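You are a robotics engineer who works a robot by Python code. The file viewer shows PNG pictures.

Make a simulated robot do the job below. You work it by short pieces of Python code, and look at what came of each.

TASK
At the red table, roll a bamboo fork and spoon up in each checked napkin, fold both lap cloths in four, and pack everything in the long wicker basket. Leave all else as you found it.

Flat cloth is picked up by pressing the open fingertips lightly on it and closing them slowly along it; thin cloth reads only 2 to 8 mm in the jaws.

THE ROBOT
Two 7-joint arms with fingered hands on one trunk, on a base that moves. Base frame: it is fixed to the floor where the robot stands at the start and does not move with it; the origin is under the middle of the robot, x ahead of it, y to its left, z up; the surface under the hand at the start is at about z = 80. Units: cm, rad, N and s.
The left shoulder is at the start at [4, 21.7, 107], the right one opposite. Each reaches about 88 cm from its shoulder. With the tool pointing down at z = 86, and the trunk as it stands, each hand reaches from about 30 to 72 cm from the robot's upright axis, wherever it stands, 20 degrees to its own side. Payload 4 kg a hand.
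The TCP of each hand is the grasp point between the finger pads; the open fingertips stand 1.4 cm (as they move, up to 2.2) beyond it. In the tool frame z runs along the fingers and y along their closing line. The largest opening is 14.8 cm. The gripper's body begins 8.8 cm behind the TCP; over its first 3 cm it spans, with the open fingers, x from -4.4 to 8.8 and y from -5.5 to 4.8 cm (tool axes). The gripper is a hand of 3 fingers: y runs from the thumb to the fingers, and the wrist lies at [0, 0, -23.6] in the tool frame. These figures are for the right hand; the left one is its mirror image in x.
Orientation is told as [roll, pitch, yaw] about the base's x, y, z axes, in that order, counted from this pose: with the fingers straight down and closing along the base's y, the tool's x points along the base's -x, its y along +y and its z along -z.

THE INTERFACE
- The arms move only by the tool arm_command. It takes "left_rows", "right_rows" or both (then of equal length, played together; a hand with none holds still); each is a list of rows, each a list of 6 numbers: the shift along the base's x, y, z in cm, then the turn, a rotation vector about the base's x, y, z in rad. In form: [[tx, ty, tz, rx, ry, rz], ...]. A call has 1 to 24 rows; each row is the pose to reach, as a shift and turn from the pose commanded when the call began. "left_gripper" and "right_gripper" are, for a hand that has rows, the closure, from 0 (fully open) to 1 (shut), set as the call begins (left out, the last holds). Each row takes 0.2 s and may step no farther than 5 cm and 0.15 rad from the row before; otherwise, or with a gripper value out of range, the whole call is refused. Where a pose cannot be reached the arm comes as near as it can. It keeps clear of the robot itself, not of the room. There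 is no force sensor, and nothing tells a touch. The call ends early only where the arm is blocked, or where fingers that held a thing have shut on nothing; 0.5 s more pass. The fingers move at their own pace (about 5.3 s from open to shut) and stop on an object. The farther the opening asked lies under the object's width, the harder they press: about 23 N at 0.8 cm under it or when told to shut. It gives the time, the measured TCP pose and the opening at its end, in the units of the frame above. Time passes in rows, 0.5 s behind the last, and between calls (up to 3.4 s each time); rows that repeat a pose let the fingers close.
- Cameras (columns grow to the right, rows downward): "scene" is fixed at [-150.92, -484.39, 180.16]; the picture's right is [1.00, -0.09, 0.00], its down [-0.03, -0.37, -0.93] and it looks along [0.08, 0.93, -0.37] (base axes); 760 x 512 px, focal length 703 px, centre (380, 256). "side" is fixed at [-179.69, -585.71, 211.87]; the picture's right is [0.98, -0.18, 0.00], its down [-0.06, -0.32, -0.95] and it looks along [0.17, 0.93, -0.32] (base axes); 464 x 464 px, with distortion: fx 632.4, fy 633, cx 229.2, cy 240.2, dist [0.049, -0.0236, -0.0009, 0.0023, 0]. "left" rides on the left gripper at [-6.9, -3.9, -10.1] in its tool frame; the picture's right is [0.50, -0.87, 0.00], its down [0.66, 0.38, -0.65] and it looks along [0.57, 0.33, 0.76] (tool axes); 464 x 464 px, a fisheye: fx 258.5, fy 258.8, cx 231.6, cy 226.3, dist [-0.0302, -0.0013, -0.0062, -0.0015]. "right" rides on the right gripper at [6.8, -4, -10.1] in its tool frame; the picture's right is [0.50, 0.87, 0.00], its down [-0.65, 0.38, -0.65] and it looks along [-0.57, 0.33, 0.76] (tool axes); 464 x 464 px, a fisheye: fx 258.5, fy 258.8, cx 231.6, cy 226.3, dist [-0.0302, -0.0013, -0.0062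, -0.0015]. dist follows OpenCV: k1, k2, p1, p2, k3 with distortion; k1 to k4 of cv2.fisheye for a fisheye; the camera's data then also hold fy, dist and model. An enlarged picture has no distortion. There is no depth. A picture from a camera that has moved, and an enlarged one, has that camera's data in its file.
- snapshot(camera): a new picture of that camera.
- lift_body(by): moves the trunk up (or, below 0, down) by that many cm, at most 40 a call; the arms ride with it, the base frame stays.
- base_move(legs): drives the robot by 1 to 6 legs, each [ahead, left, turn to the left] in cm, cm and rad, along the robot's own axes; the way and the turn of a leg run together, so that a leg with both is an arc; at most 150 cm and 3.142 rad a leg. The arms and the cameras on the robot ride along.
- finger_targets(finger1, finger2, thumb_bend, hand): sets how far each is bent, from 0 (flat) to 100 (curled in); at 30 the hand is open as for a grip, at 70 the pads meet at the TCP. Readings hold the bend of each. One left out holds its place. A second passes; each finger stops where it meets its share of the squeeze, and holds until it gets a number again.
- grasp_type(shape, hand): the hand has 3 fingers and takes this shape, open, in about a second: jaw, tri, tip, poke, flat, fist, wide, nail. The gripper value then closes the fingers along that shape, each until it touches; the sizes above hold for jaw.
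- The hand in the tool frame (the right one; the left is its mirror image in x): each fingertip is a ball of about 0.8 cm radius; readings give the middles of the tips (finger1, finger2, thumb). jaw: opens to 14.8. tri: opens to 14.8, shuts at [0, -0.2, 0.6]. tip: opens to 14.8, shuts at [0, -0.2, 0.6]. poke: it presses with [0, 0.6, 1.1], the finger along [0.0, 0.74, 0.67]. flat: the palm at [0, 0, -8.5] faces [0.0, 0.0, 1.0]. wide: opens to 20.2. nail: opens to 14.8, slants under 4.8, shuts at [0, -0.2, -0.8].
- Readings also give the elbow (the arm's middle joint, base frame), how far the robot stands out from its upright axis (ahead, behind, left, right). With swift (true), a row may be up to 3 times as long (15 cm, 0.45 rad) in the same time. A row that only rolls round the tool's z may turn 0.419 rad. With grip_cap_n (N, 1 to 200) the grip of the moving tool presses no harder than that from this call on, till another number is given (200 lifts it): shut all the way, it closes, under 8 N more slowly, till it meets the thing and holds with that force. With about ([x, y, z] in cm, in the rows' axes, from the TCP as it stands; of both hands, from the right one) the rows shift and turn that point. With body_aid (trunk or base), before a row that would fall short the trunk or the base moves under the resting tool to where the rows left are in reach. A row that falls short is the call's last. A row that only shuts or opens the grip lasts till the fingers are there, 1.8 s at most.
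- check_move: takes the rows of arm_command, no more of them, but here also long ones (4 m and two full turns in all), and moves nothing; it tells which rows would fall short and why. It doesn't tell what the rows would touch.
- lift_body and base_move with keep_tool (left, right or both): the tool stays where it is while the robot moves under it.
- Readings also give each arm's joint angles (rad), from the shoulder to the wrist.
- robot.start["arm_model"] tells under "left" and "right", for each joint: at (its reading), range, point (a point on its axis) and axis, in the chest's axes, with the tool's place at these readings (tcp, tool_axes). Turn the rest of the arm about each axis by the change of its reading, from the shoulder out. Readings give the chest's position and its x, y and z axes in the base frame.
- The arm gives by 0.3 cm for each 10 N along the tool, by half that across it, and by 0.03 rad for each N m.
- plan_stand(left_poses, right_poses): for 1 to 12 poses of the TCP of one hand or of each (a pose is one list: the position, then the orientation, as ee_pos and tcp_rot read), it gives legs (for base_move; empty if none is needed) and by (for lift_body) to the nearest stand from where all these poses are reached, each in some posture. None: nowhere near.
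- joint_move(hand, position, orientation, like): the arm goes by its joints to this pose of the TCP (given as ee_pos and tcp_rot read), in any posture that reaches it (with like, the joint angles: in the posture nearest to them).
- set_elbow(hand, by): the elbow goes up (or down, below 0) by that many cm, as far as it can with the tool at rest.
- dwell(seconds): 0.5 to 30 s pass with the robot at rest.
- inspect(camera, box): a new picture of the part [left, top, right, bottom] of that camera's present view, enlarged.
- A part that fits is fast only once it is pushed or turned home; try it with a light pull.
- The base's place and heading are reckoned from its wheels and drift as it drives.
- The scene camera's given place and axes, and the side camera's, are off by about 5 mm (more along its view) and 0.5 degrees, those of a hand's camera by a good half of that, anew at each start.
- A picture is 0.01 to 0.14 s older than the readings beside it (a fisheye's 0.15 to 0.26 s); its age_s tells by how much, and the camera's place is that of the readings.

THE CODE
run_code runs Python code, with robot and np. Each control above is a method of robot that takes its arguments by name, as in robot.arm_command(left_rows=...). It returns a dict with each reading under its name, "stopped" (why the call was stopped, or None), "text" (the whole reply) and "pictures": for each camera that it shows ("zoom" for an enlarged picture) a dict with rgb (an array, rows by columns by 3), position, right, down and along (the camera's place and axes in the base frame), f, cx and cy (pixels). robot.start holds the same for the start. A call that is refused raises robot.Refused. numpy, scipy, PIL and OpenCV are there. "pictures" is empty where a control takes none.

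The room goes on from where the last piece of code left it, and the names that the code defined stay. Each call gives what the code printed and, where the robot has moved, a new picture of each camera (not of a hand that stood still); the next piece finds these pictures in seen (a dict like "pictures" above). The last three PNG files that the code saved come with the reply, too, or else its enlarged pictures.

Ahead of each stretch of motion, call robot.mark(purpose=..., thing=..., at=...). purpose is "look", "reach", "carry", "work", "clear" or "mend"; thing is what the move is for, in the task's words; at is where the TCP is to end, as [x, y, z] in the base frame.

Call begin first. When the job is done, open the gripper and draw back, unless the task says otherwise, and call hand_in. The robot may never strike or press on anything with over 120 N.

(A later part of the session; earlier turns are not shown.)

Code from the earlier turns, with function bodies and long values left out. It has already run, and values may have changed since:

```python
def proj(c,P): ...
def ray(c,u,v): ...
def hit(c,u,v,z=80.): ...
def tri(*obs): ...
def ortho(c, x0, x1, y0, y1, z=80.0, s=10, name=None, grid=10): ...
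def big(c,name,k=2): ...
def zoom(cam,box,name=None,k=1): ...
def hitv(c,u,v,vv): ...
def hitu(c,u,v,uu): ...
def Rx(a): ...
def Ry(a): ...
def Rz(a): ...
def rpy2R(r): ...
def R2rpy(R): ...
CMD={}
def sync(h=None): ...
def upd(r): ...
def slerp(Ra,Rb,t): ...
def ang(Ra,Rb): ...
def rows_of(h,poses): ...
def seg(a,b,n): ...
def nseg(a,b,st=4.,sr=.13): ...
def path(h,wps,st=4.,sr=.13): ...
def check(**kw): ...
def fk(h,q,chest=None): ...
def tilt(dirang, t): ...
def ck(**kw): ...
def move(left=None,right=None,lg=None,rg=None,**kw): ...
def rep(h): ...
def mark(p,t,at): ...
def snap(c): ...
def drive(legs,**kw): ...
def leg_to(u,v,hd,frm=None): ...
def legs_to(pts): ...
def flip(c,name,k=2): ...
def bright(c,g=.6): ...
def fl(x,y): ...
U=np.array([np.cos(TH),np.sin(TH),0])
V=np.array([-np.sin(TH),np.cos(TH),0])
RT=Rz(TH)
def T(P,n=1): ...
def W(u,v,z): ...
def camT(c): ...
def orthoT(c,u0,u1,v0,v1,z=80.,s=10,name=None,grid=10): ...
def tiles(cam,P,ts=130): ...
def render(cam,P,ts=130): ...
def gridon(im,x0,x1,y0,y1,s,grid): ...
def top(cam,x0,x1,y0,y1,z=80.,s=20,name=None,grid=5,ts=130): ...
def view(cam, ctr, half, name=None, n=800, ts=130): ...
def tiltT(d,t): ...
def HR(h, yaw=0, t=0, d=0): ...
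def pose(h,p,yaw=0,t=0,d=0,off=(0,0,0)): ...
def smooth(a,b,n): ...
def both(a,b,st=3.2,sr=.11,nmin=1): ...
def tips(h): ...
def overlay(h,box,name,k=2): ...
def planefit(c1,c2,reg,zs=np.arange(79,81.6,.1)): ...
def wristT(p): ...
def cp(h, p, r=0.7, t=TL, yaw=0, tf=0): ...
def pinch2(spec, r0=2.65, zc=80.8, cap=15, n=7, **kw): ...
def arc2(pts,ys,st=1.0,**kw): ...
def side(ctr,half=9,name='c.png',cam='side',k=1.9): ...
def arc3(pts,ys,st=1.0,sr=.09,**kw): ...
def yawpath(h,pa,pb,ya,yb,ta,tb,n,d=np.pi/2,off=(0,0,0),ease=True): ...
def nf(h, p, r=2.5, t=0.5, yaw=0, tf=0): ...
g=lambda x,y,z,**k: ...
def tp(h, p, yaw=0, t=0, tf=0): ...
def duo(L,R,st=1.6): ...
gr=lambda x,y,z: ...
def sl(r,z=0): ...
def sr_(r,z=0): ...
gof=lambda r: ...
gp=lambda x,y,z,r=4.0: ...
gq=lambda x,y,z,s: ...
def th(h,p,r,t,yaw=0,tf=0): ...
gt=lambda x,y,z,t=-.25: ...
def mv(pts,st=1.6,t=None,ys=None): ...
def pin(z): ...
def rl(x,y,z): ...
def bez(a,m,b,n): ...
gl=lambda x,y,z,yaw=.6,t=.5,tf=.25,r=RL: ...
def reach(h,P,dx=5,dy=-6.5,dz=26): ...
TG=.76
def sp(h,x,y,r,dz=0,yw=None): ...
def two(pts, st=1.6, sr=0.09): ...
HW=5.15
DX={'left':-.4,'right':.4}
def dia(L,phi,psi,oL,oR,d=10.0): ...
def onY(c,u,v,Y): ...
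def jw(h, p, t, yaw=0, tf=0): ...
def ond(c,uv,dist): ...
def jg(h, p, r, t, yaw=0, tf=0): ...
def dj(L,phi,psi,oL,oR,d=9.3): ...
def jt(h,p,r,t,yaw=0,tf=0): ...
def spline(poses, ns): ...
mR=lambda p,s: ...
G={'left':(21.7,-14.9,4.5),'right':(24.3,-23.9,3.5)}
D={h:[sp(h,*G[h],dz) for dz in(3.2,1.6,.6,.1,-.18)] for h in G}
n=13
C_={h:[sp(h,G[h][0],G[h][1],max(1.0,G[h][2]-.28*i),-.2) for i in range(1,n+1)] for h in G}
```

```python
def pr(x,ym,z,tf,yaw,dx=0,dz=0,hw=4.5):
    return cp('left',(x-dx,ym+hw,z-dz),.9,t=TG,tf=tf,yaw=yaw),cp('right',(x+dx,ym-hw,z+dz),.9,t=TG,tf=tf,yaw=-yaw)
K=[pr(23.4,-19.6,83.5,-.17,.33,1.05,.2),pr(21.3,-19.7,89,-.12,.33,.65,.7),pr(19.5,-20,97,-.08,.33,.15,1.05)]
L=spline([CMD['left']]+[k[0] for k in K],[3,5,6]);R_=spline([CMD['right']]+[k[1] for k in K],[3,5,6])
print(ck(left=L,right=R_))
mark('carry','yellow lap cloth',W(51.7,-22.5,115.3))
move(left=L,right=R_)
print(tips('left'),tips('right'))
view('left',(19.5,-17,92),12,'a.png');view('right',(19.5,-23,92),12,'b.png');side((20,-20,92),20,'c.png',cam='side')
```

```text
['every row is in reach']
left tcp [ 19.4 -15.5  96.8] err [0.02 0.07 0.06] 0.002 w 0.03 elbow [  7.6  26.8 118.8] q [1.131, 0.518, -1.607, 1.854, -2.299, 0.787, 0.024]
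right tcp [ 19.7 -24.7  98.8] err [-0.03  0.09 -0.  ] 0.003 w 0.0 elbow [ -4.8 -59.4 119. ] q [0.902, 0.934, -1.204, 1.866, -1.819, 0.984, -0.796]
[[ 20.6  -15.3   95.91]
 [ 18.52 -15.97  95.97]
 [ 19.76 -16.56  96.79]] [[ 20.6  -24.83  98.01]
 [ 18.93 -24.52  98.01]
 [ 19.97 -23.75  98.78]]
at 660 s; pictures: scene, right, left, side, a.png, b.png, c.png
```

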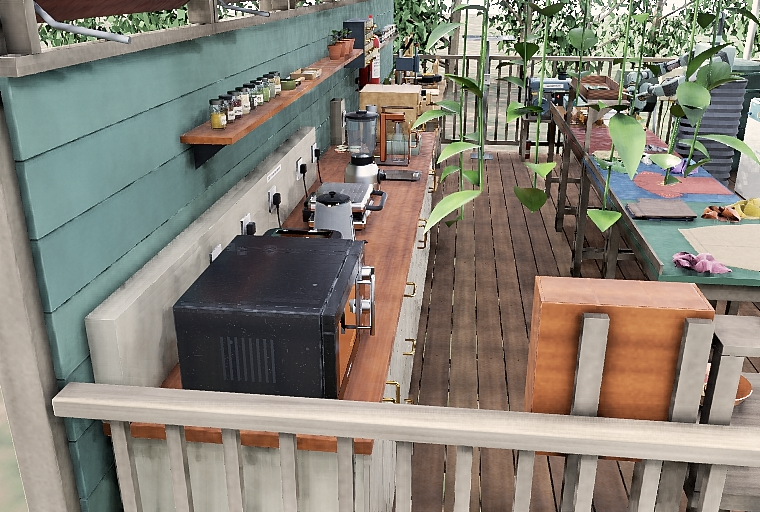

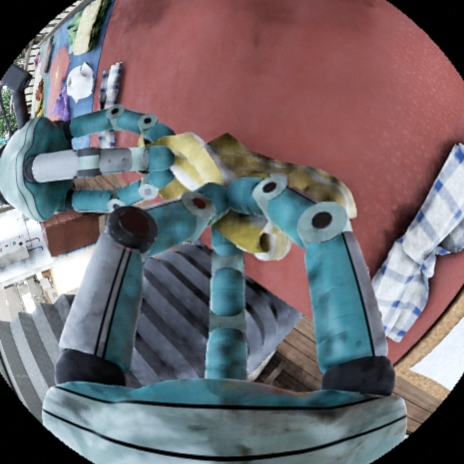

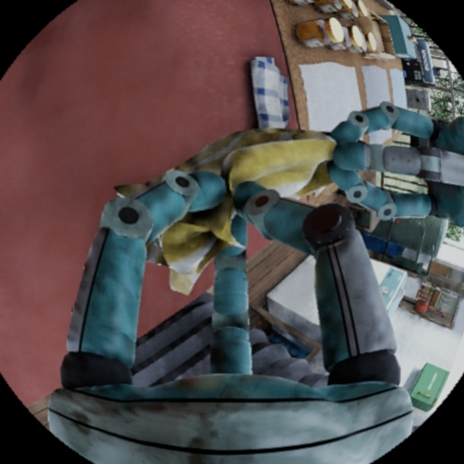

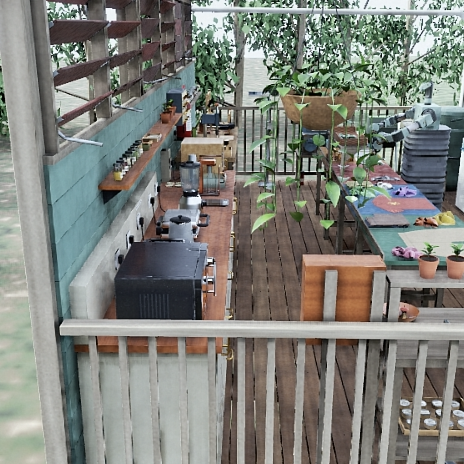

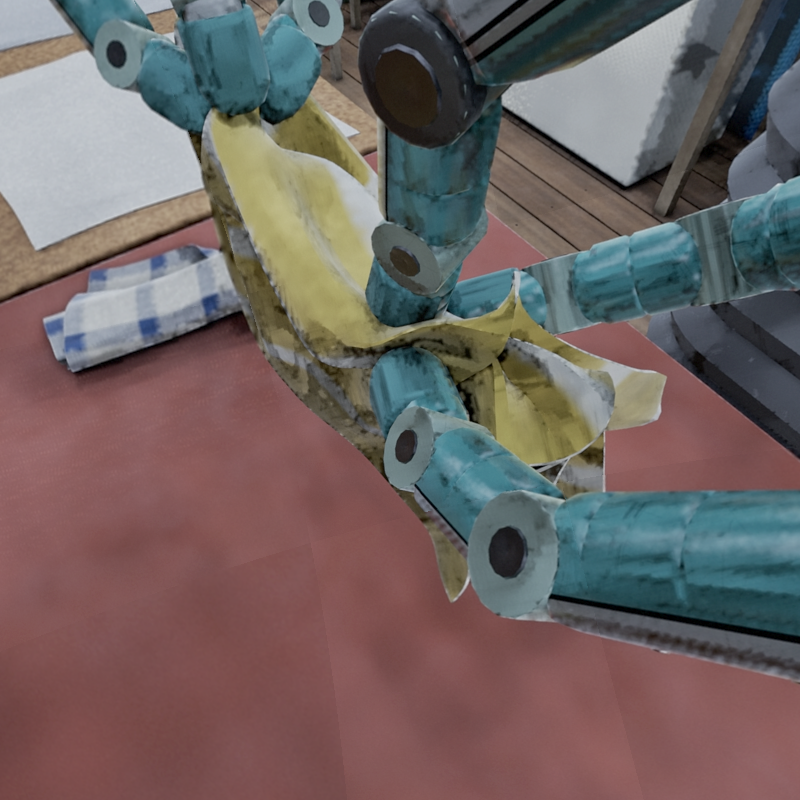

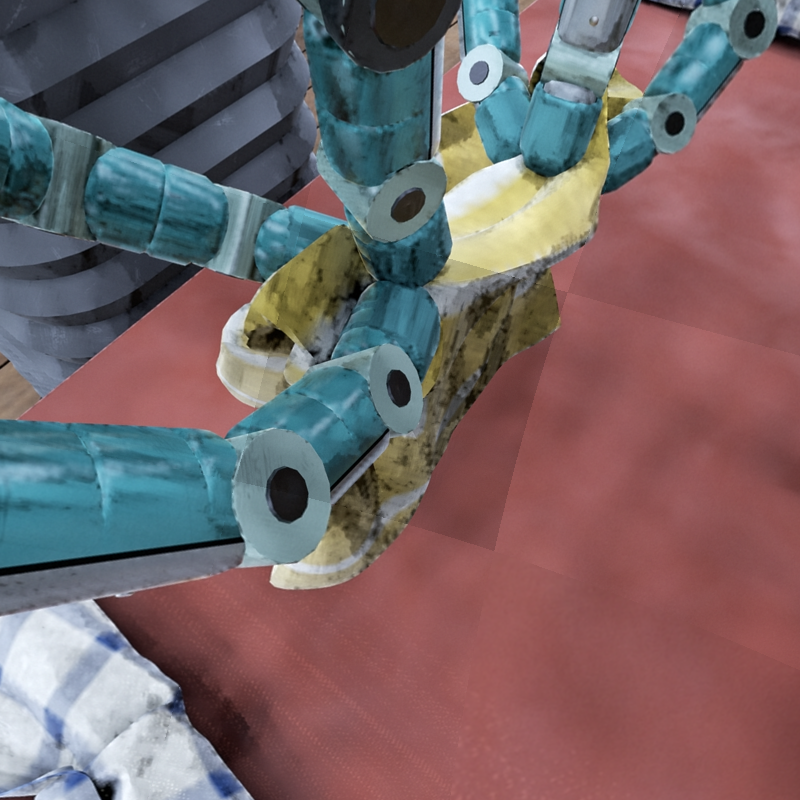

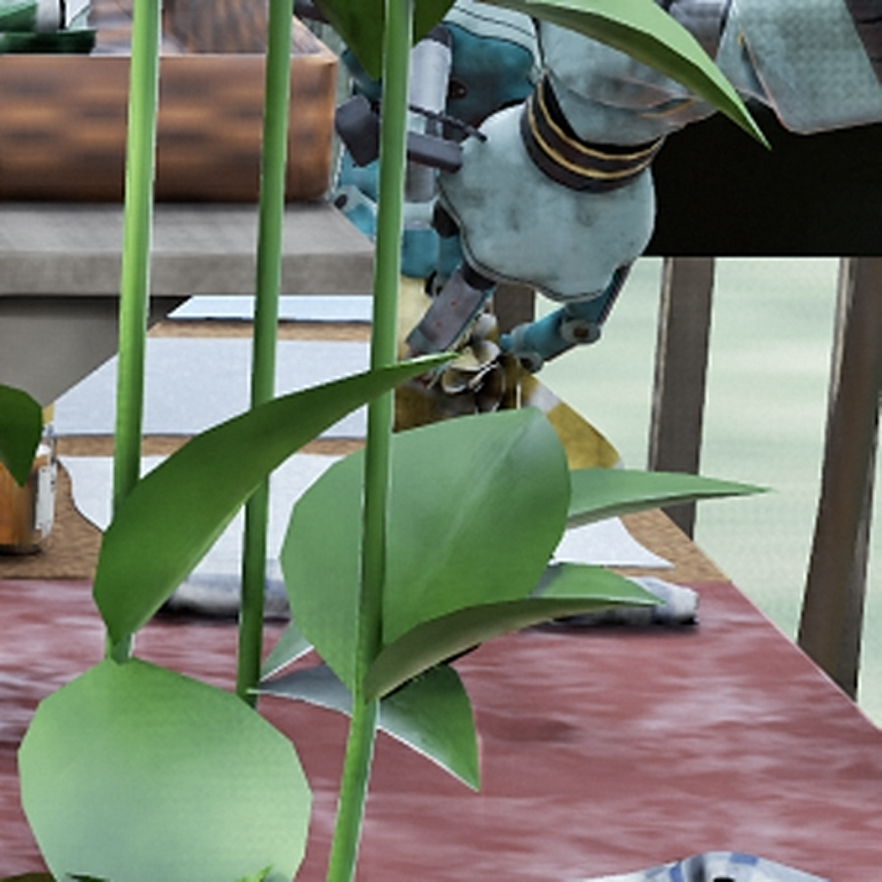

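```python
def hand_pts(h,r=.9):
    P=[]
    for a in (np.radians(60),np.radians(-60),np.pi):
        u=np.array([np.sin(a),np.cos(a),0])
        k=(r-.8)/7.4
        ch=[(3.8,-8.8),(5.3+1.6*k,-3.4-.6*k),(2.9+4.8*k,-.5-.9*k),(r,.6)]
        for (r0,z0),(r1,z1) in zip(ch[:-1],ch[1:]):
            for s in np.linspace(0,1,5): P.append((*(u*(r0+(r1-r0)*s)+[0,0,z0+(z1-z0)*s]),1.0 if s<1 or r1!=r else .8))
    for a in np.linspace(0,2*np.pi,16,endpoint=False):
        for z in(-9.6,-12.6): P.append((4*np.cos(a),4*np.sin(a),z,1.))
    for z in (-16,-20,-23.6): P.append((0,0,z,4.))
    P.append(((6.8 if h=='right' else -6.8),-4,-11,2.2))
    return np.array(P)
BOX={'front':((34.6,35.8),(-34.5,36.9),(110,118)),'endR':((34.6,59),(-34.5,-33.3),(110,118)),'endL':((34.6,59),(35.7,36.9),(110,118)),'back':((58,59.2),(-34.5,36.9),(110,118)),'shelf':((34.5,62),(-45,45),(110,112.5))}
def clr(h,ps,r=.9):
    H=hand_pts(h,r);out={k:9e9 for k in BOX}
    for p,R in ps:
        Q=np.array([T(q,3) for q in p+H[:,:3]@R.T])
        for k,b in BOX.items():
            b=np.array(b);d=np.linalg.norm(np.maximum(0,np.maximum(b[:,0]-Q,Q-b[:,1])),axis=1)-H[:,3]
            out[k]=min(out[k],round(float(d.min()),1))
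    return out
def pr2(x,ym,z,tf,yaw,dx=0,dz=0,hw=4.5,tr=TG):
    return cp('left',(x-dx,ym+hw,z-dz),.9,t=TG,tf=tf,yaw=yaw),cp('right',(x+dx,ym-hw,z+dz),.9,t=tr,tf=tf,yaw=-yaw)
for ym in(-22.4,-21.5):
  for tr in (.76,.62,.5):
    k=pr2(51.3,ym,115.3,.23,.5,1.0,0,tr=tr);print(ym,tr,clr('right',[k[1]]),clr('right',[k[1]],2.6),clr('left',[k[0]]),T(k[1][0]-23.6*k[1][1][:,2]))
side((46,-15,114),22,'c.png',cam='scene')
```

```text
-22.4 0.76 {'front': 7.5, 'endR': -0.4, 'endL': 59.7, 'back': 3.1, 'shelf': 1.3} {'front': 7.5, 'endR': -0.8, 'endL': 59.1, 'back': 2.6, 'shelf': 0.8} {'front': 5.9, 'endR': 12.6, 'endL': 39.7, 'back': 5.1, 'shelf': 1.3} [ 40.9 -39.3 132.7]
-22.4 0.62 {'front': 8.4, 'endR': -0.1, 'endL': 58.9, 'back': 3.1, 'shelf': 1.5} {'front': 8.4, 'endR': -0.4, 'endL': 58.6, 'back': 2.7, 'shelf': 0.9} {'front': 5.9, 'endR': 12.6, 'endL': 39.7, 'back': 5.1, 'shelf': 1.3} [ 41.7 -36.7 134.7]
-22.4 0.5 {'front': 8.9, 'endR': 0.4, 'endL': 58.3, 'back': 3.2, 'shelf': 1.6} {'front': 8.7, 'endR': 0.2, 'endL': 58.0, 'back': 2.7, 'shelf': 1.0} {'front': 5.9, 'endR': 12.6, 'endL': 39.7, 'back': 5.1, 'shelf': 1.3} [ 42.6 -34.4 136.2]
-21.5 0.76 {'front': 7.5, 'endR': 0.3, 'endL': 58.8, 'back': 3.1, 'shelf': 1.3} {'front': 7.5, 'endR': 0.1, 'endL': 58.2, 'back': 2.6, 'shelf': 0.8} {'front': 5.9, 'endR': 13.5, 'endL': 38.9, 'back': 5.1, 'shelf': 1.3} [ 40.9 -38.4 132.7]
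-21.5 0.62 {'front': 8.4, 'endR': 0.8, 'endL': 58.0, 'back': 3.1, 'shelf': 1.5} {'front': 8.4, 'endR': 0.4, 'endL': 57.7, 'back': 2.7, 'shelf': 0.9} {'front': 5.9, 'endR': 13.5, 'endL': 38.9, 'back': 5.1, 'shelf': 1.3} [ 41.7 -35.8 134.7]
-21.5 0.5 {'front': 8.9, 'endR': 1.2, 'endL': 57.4, 'back': 3.2, 'shelf': 1.6} {'front': 8.7, 'endR': 0.9, 'endL': 57.1, 'back': 2.7, 'shelf': 1.0} {'front': 5.9, 'endR': 13.5, 'endL': 38.9, 'back': 5.1, 'shelf': 1.3} [ 42.6 -33.5 136.2]
at 660 s; pictures: c.png
```

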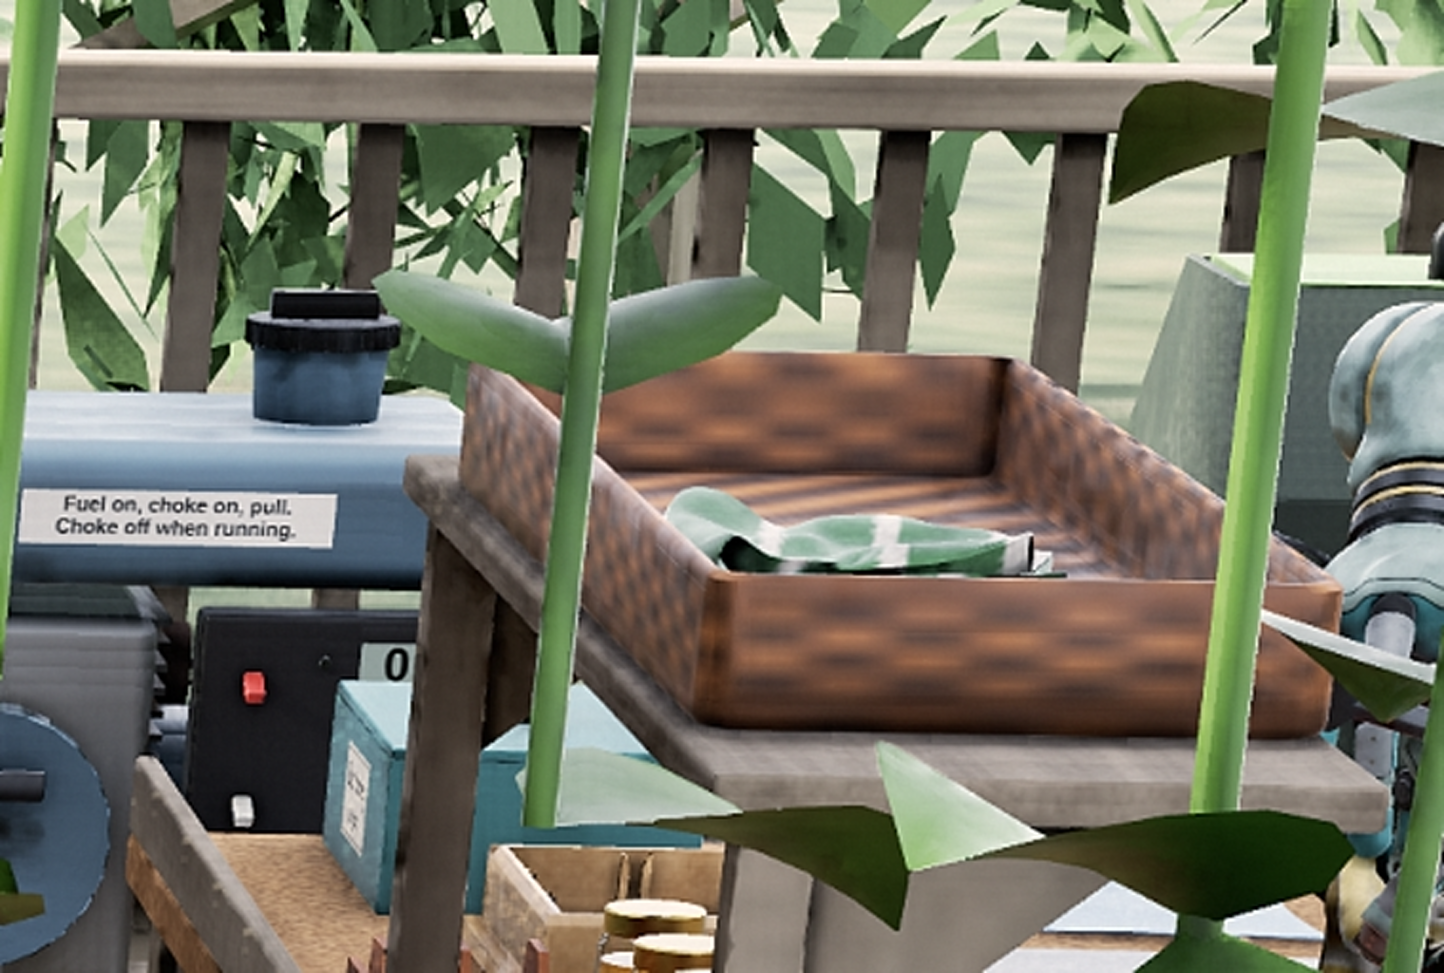

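```python
K=[pr2(19.8,-20.3,109,-.03,.33,0,1.1,tr=.72),pr2(21.8,-20.7,121,.02,.35,0,1.1,tr=.68),pr2(28.5,-21,126.3,.06,.37,0,1.1,tr=.64)]
L=spline([CMD['left']]+[k[0] for k in K],[6,6,6]);R_=spline([CMD['right']]+[k[1] for k in K],[6,6,6])
print(ck(left=L,right=R_),clr('left',L),clr('right',R_))
K2=[pr2(35,-21,126.3,.1,.4,.25,.9,tr=.62),pr2(41,-21,124,.15,.44,.6,.65,tr=.6),pr2(46,-21,120.4,.2,.48,.85,.3,tr=.6),pr2(49.5,-21,117,.23,.5,1.0,.1,tr=.6),pr2(51.3,-21,115.3,.23,.5,1.05,0,tr=.6)]
print(ck(left=[k[0] for k in K+K2],right=[k[1] for k in K+K2]),clr('right',[k[1] for k in K2]),clr('left',[k[0] for k in K2]))
```

```text
['every row is in reach'] {'front': 7.4, 'endR': 17.8, 'endL': 36.3, 'back': 27.3, 'shelf': 7.3} {'front': 7.1, 'endR': 7.3, 'endL': 59.5, 'back': 28.2, 'shelf': 7.0}
['right hand would fall short: row 8 (row 8: the arm is stretched; short by 1.4 cm and 0.0 rad; no clear posture reaches the last pose from here; it does with the base 10.0 cm ahead and 0.0 to the left; it does with the tool turned by [-0.105, 0.506, -0.122] rad about the base axes; with body_aid the robot looks for a place from which the rows are in reach)'] {'front': 5.1, 'endR': 1.3, 'endL': 57.4, 'back': 3.1, 'shelf': 1.5} {'front': 3.0, 'endR': 14.0, 'endL': 38.4, 'back': 5.2, 'shelf': 1.3}
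at 660 s; pictures: scene, side
```

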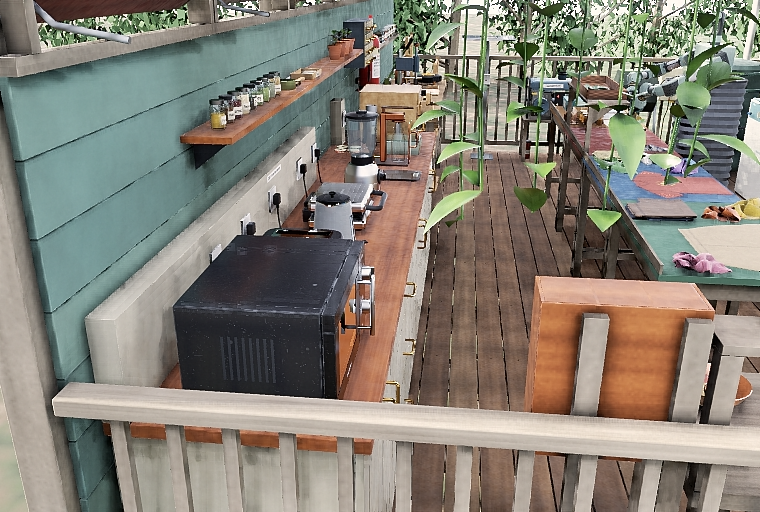

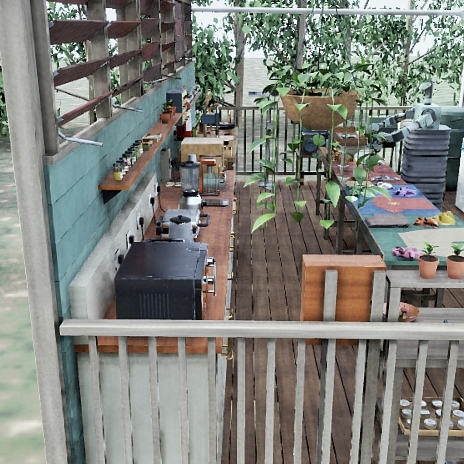

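```python
def pr3(x,ym,z,tf,yaw,dx,dz,tr,tfr,yr,hw=4.5):
    return cp('left',(x-dx,ym+hw,z-dz),.9,t=TG,tf=tf,yaw=yaw),cp('right',(x+dx,ym-hw,z+dz),.9,t=tr,tf=tfr,yaw=-yr)
K2=[pr3(35,-21,126.3,.1,.4,.25,.9,.62,.13,.43),pr3(41,-21,124,.15,.44,.6,.65,.6,.21,.5),pr3(46,-21,120.4,.2,.48,.85,.3,.6,.29,.56),pr3(49.5,-21,117,.23,.5,1.0,.1,.6,.35,.6),pr3(51.3,-21,115.3,.23,.5,1.05,0,.6,.38,.62)]
K3=[pr3(53,-21,116,.25,.5,1.05,0,.6,.45,.62)]
c=ck(left=[k[0] for k in K+K2+K3],right=[k[1] for k in K+K2+K3]);print(c,clr('right',[k[1] for k in K2]),clr('right',[K2[-1][1]],2.6),wristT(K2[-1][1]),wristT(K2[-1][0]))
move(left=L,right=R_)
print(tips('left'),tips('right'))
view('left',(28.5,-18,121),12,'a.png');view('right',(28.5,-24,121),12,'b.png');side((32,-20,120),18,'c.png',cam='scene')
```

```text
['left hand would fall short: row 9 (row 9: the arm is stretched; short by 0.4 cm and 0.0 rad; no clear posture reaches the last pose from here; it does with the base 10.0 cm ahead and 0.0 to the left; it does with the tool turned by [-0.017, 0.384, 0.349] rad about the base axes; with body_aid the robot looks for a place from which the rows are in reach)'] {'front': 4.7, 'endR': 1.6, 'endL': 56.8, 'back': 3.7, 'shelf': 1.2} {'front': 6.9, 'endR': 1.3, 'endL': 56.6, 'back': 3.2, 'shelf': 0.6} [ 38.5 -32.  134.1] [ 38.8  -4.1 132.7]
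left tcp [ 28.4 -16.5 126. ] err [0.04 0.09 0.01] 0.006 w 0.03 elbow [ 11.6  24.  137.6] q [1.714, 0.436, -1.429, 1.705, -1.876, 1.169, -0.199]
right tcp [ 28.5 -25.5 128.1] err [-0.02  0.03 -0.01] 0.005 w 0.0 elbow [  3.6 -55.6 135.2] q [1.634, 0.78, -1.176, 1.653, -1.834, 1.642, -0.813]
[[ 29.72 -16.28 125.28]
 [ 27.68 -17.02 125.05]
 [ 28.83 -17.61 126.  ]] [[ 29.41 -25.8  127.48]
 [ 27.77 -25.43 127.27]
 [ 28.77 -24.58 128.  ]]
at 665 s; pictures: scene, right, left, side, a.png, b.png, c.png
```

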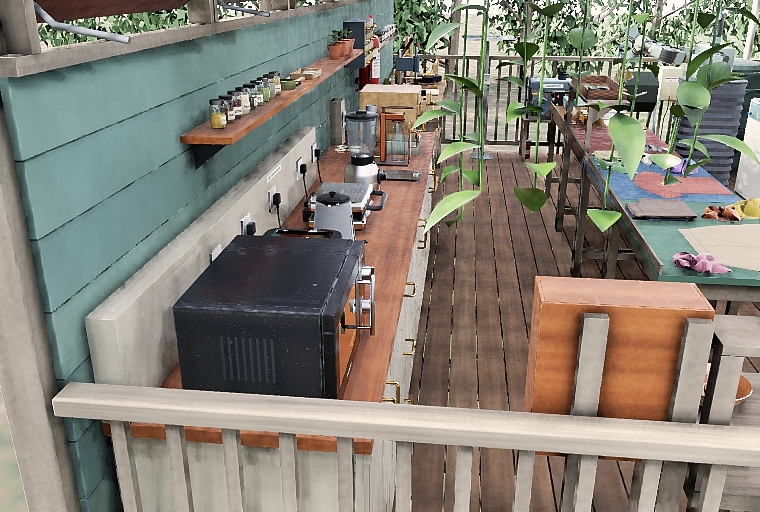

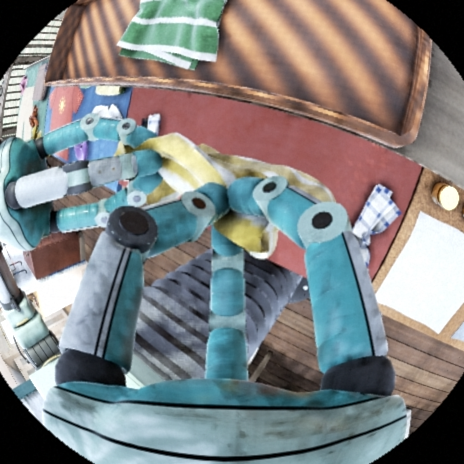

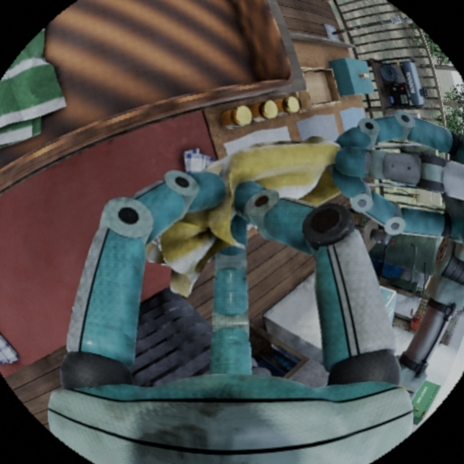

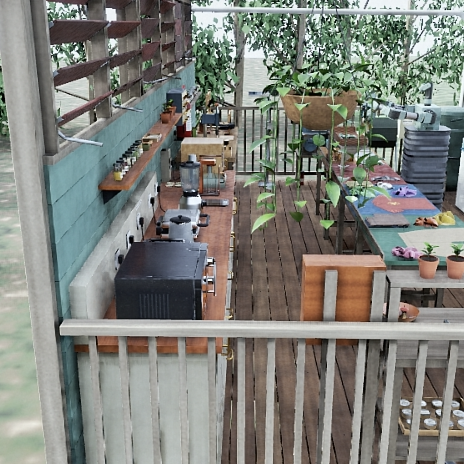

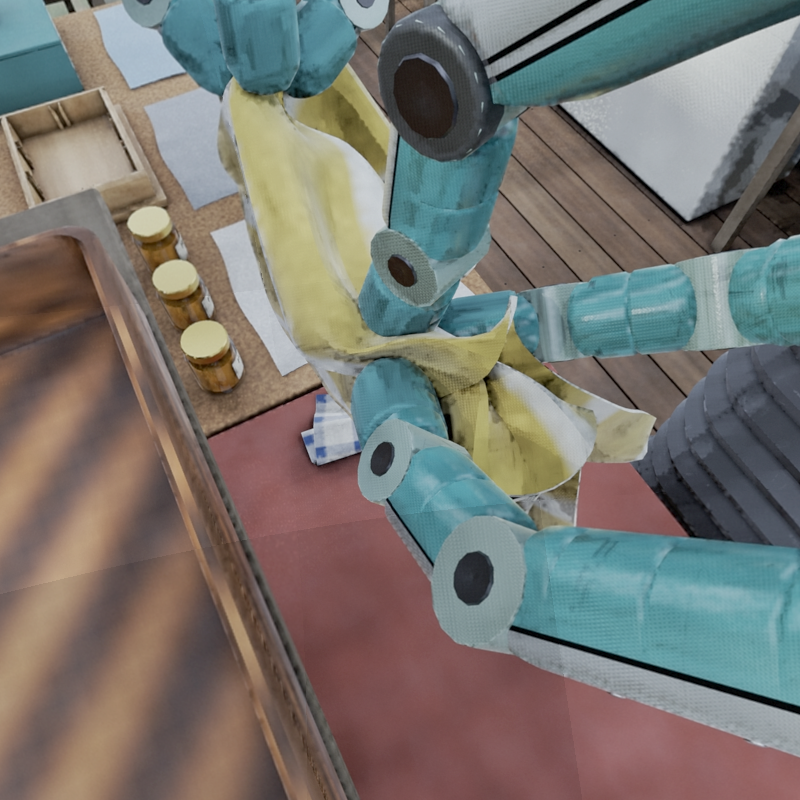

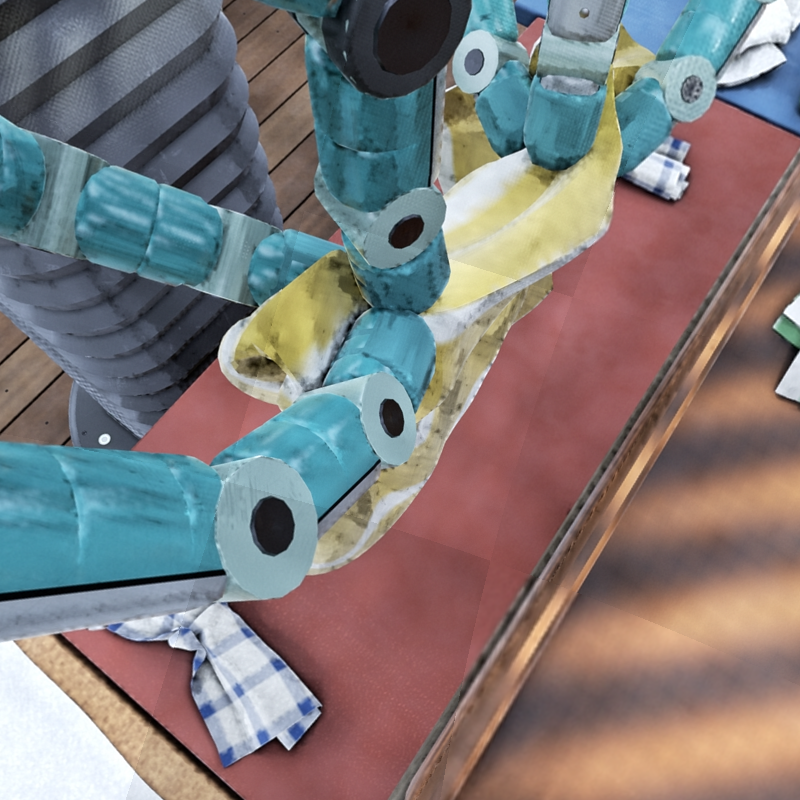

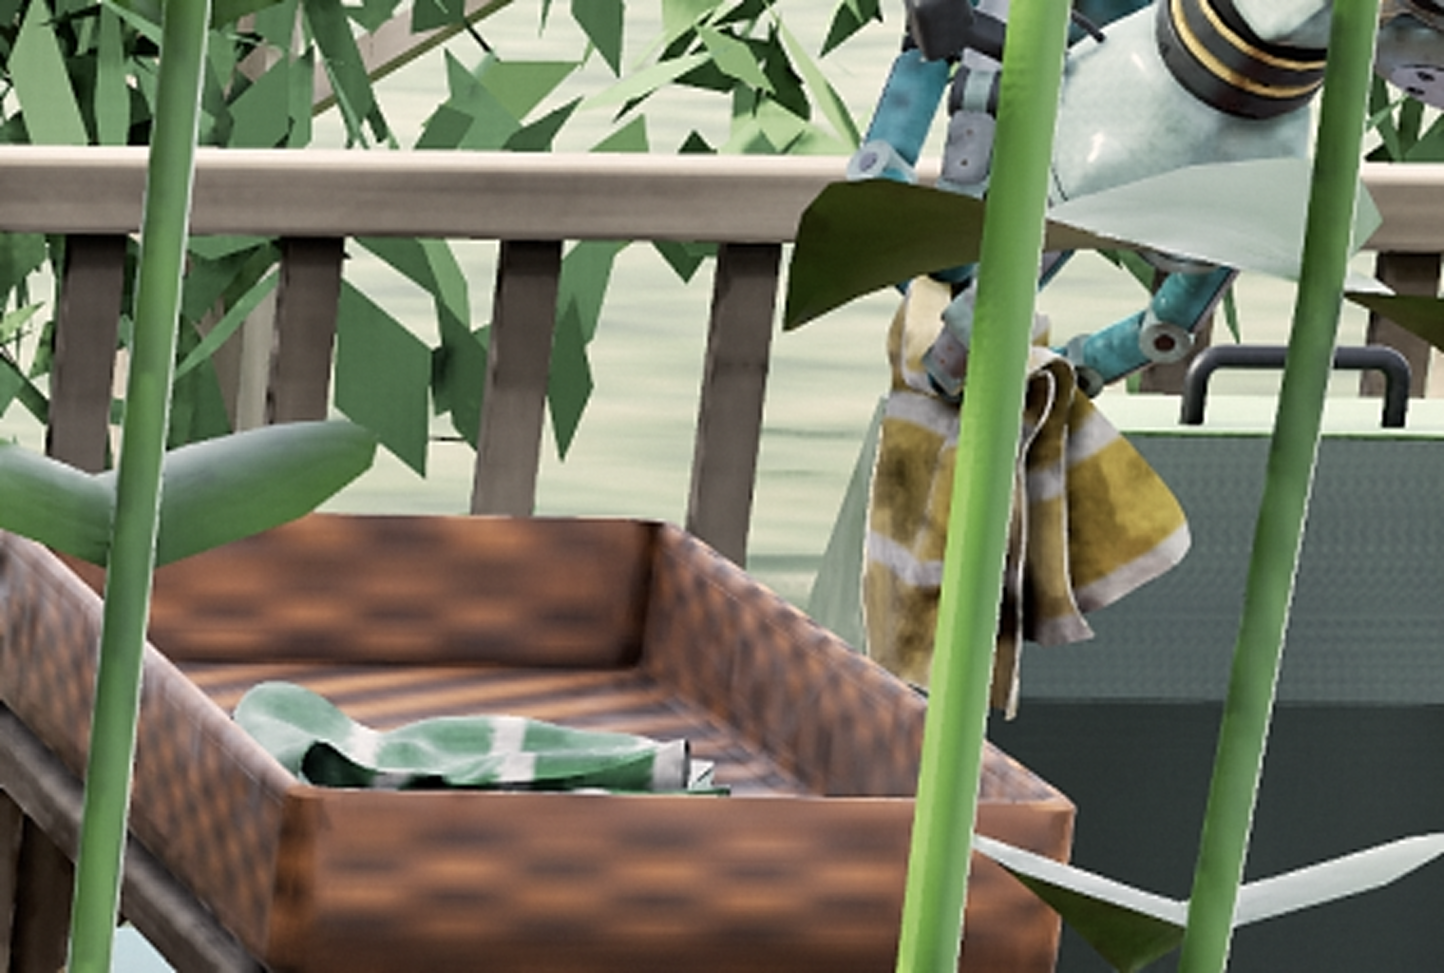

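```python
K2=[pr3(35,-21,126.0,.11,.4,.25,.9,.62,.13,.43),pr3(41,-21,123.7,.17,.44,.6,.65,.6,.21,.5),pr3(46,-21,120.2,.23,.48,.85,.3,.6,.29,.56),pr3(49.7,-21,117,.28,.5,1.0,.1,.6,.35,.6),pr3(51.6,-21,115.4,.3,.5,1.05,0,.6,.39,.62)]
L=spline([CMD['left']]+[k[0] for k in K2],[5,5,5,4,3]);R_=spline([CMD['right']]+[k[1] for k in K2],[5,5,5,4,3])
c=ck(left=L,right=R_);print(c,clr('left',L),clr('right',R_))
if 'every row' in c[0]:
    move(left=L,right=R_)
    print(tips('left'),tips('right'))
    view('left',(46,-18,114),14,'a.png');view('right',(46,-24,114),14,'b.png');side((46,-20,116),16,'c.png',cam='scene')
```

```text
['every row is in reach'] {'front': 2.7, 'endR': 13.8, 'endL': 38.9, 'back': 5.0, 'shelf': 1.2} {'front': 4.5, 'endR': 1.7, 'endL': 56.8, 'back': 3.4, 'shelf': 1.2}
left tcp [ 50.3 -16.7 116. ] err [ 0.04  0.17 -0.07] 0.003 w 0.05 elbow [ 13.8   9.8 131.5] q [1.539, 0.042, -1.457, 0.675, -1.812, 0.948, -0.838]
right tcp [ 52.5 -25.3 116.2] err [-0.04  0.02  0.06] 0.003 w 0.0 elbow [ 11.9 -40.2 131.2] q [1.517, 0.302, -1.299, 0.757, -2.093, 1.176, -0.988]
[[ 51.69 -16.22 115.71]
 [ 49.93 -17.1  114.99]
 [ 50.71 -17.64 116.14]] [[ 53.42 -25.95 115.84]
 [ 52.07 -25.11 115.12]
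 [ 53.03 -24.54 115.96]]
at 670 s; pictures: scene, right, left, side, a.png, b.png, c.png
```

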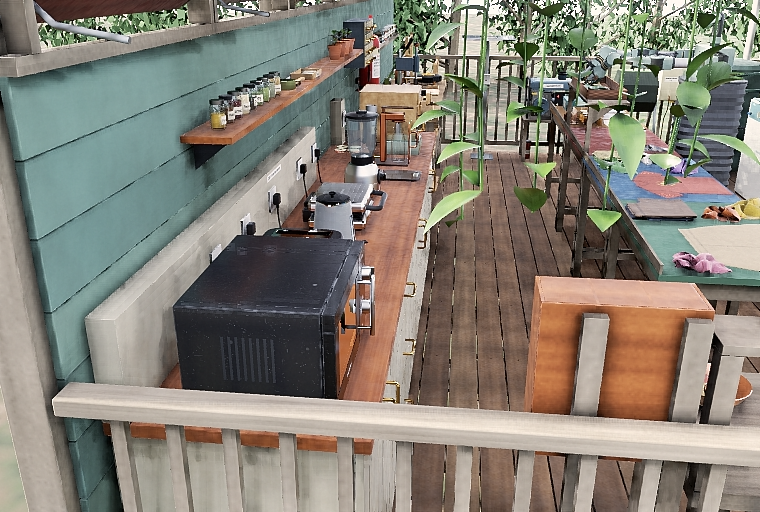

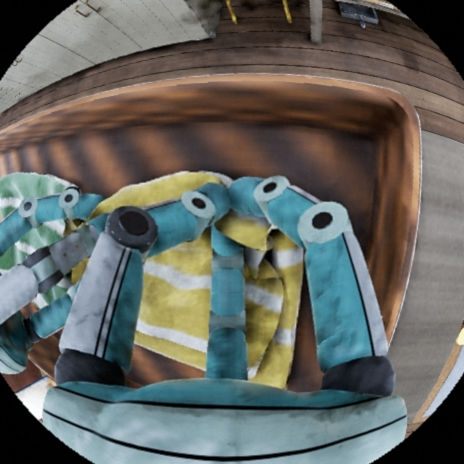

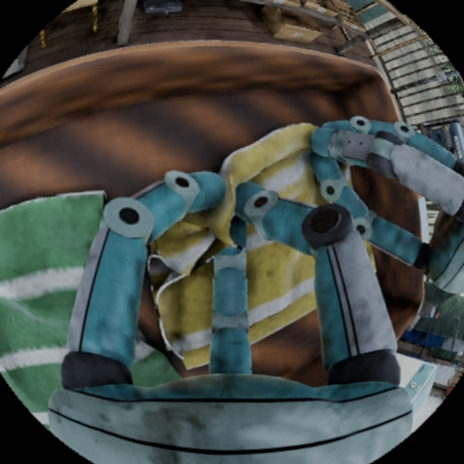

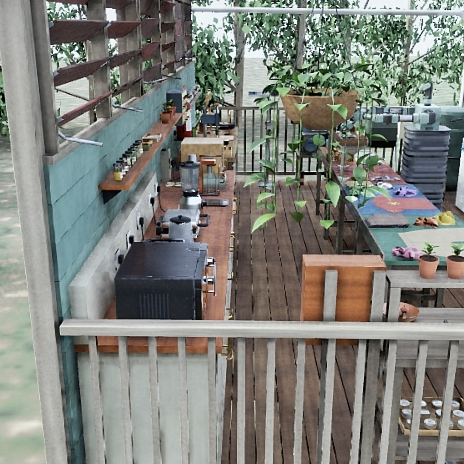

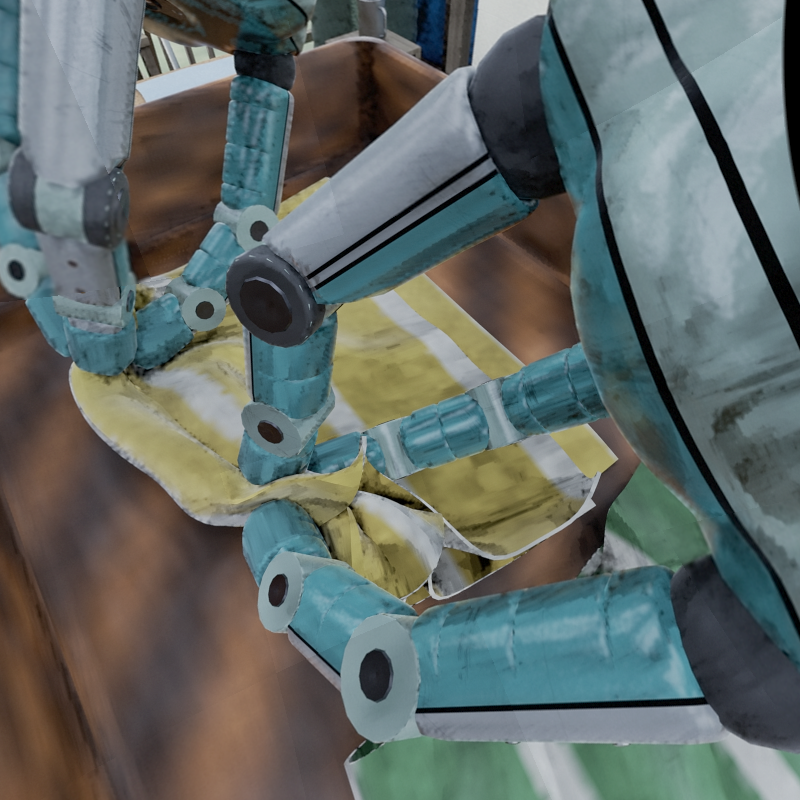

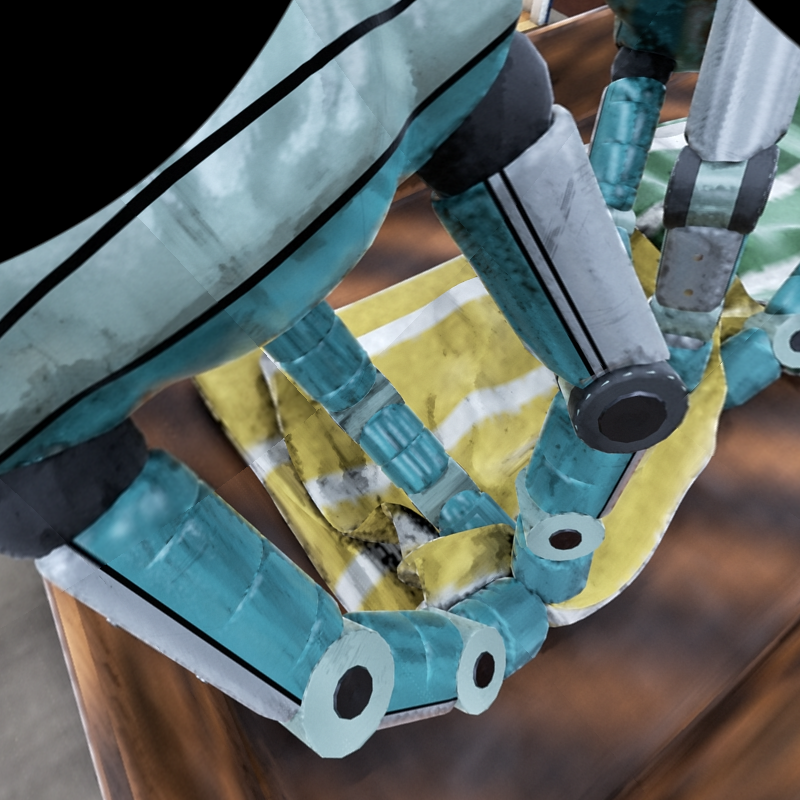

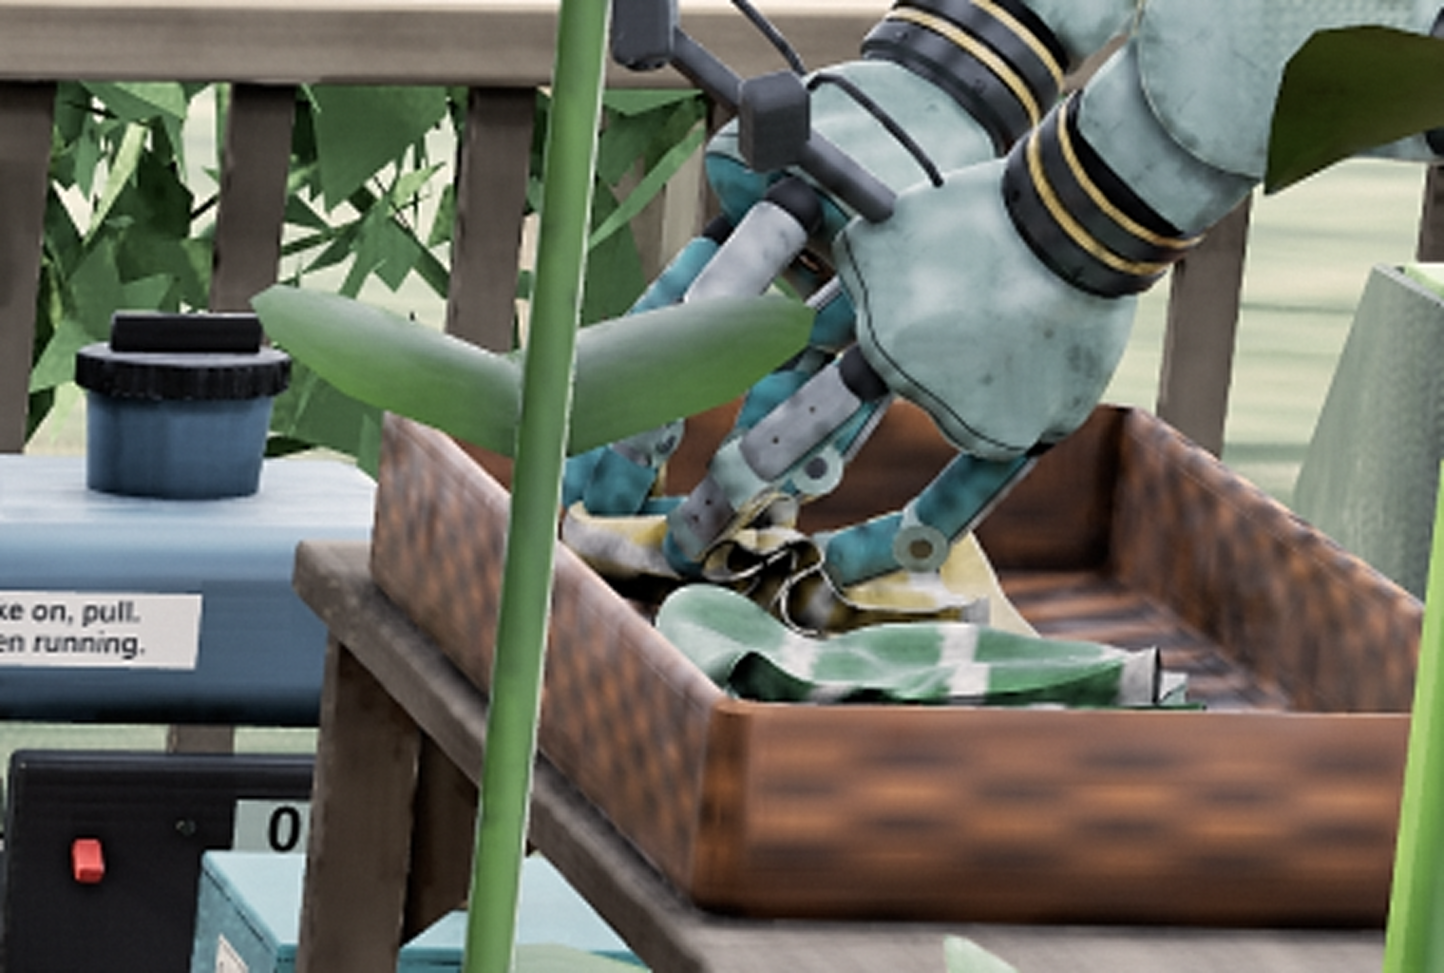

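```python
def rel(h,d,dtf=0):
    p,R=CMD[h];Rn=RT@tiltT(0,dtf)@RT.T@R
    return (p+d[0]*U+d[1]*V+np.array([0,0,d[2]]),Rn)
L1=seg(CMD['left'],rel('left',(1.4,.2,.3),.04),6);R1=seg(CMD['right'],rel('right',(.9,0,.3),.03),6)
print(ck(left=L1,right=R1),clr('left',L1,3.0),clr('right',R1,2.5))
mark('clear','yellow lap cloth',W(48,-14,124))
move(left=L1,right=R1,lg=gof(3.0),rg=gof(2.5))
print(tips('left'),tips('right'))
view('left',(50,-18,114),10,'a.png');view('right',(50,-24,114),10,'b.png');side((48,-20,116),12,'c.png',cam='scene')
```

```text
['every row is in reach'] {'front': 5.7, 'endR': 13.1, 'endL': 38.6, 'back': 2.9, 'shelf': 0.5} {'front': 7.2, 'endR': 1.5, 'endL': 56.6, 'back': 2.1, 'shelf': 0.7}
left tcp [ 51.7 -16.4 116.4] err [-0.02  0.06  0.02] 0.005 w 4.4 elbow [ 13.7   8.5 131.5] q [1.536, 0.007, -1.431, 0.578, -1.784, 0.923, -0.929]
right tcp [ 53.3 -25.4 116.3] err [ 0.02  0.06 -0.06] 0.004 w 3.4 elbow [ 12.  -39.7 131.1] q [1.513, 0.288, -1.29, 0.726, -2.091, 1.138, -1.0]
[[ 53.98 -14.4  115.91]
 [ 49.76 -16.73 114.16]
 [ 52.47 -18.88 118.09]] [[ 54.93 -27.45 116.09]
 [ 51.65 -25.11 114.3 ]
 [ 54.44 -23.28 117.16]]
at 673 s; pictures: scene, right, left, side, a.png, b.png, c.png
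```

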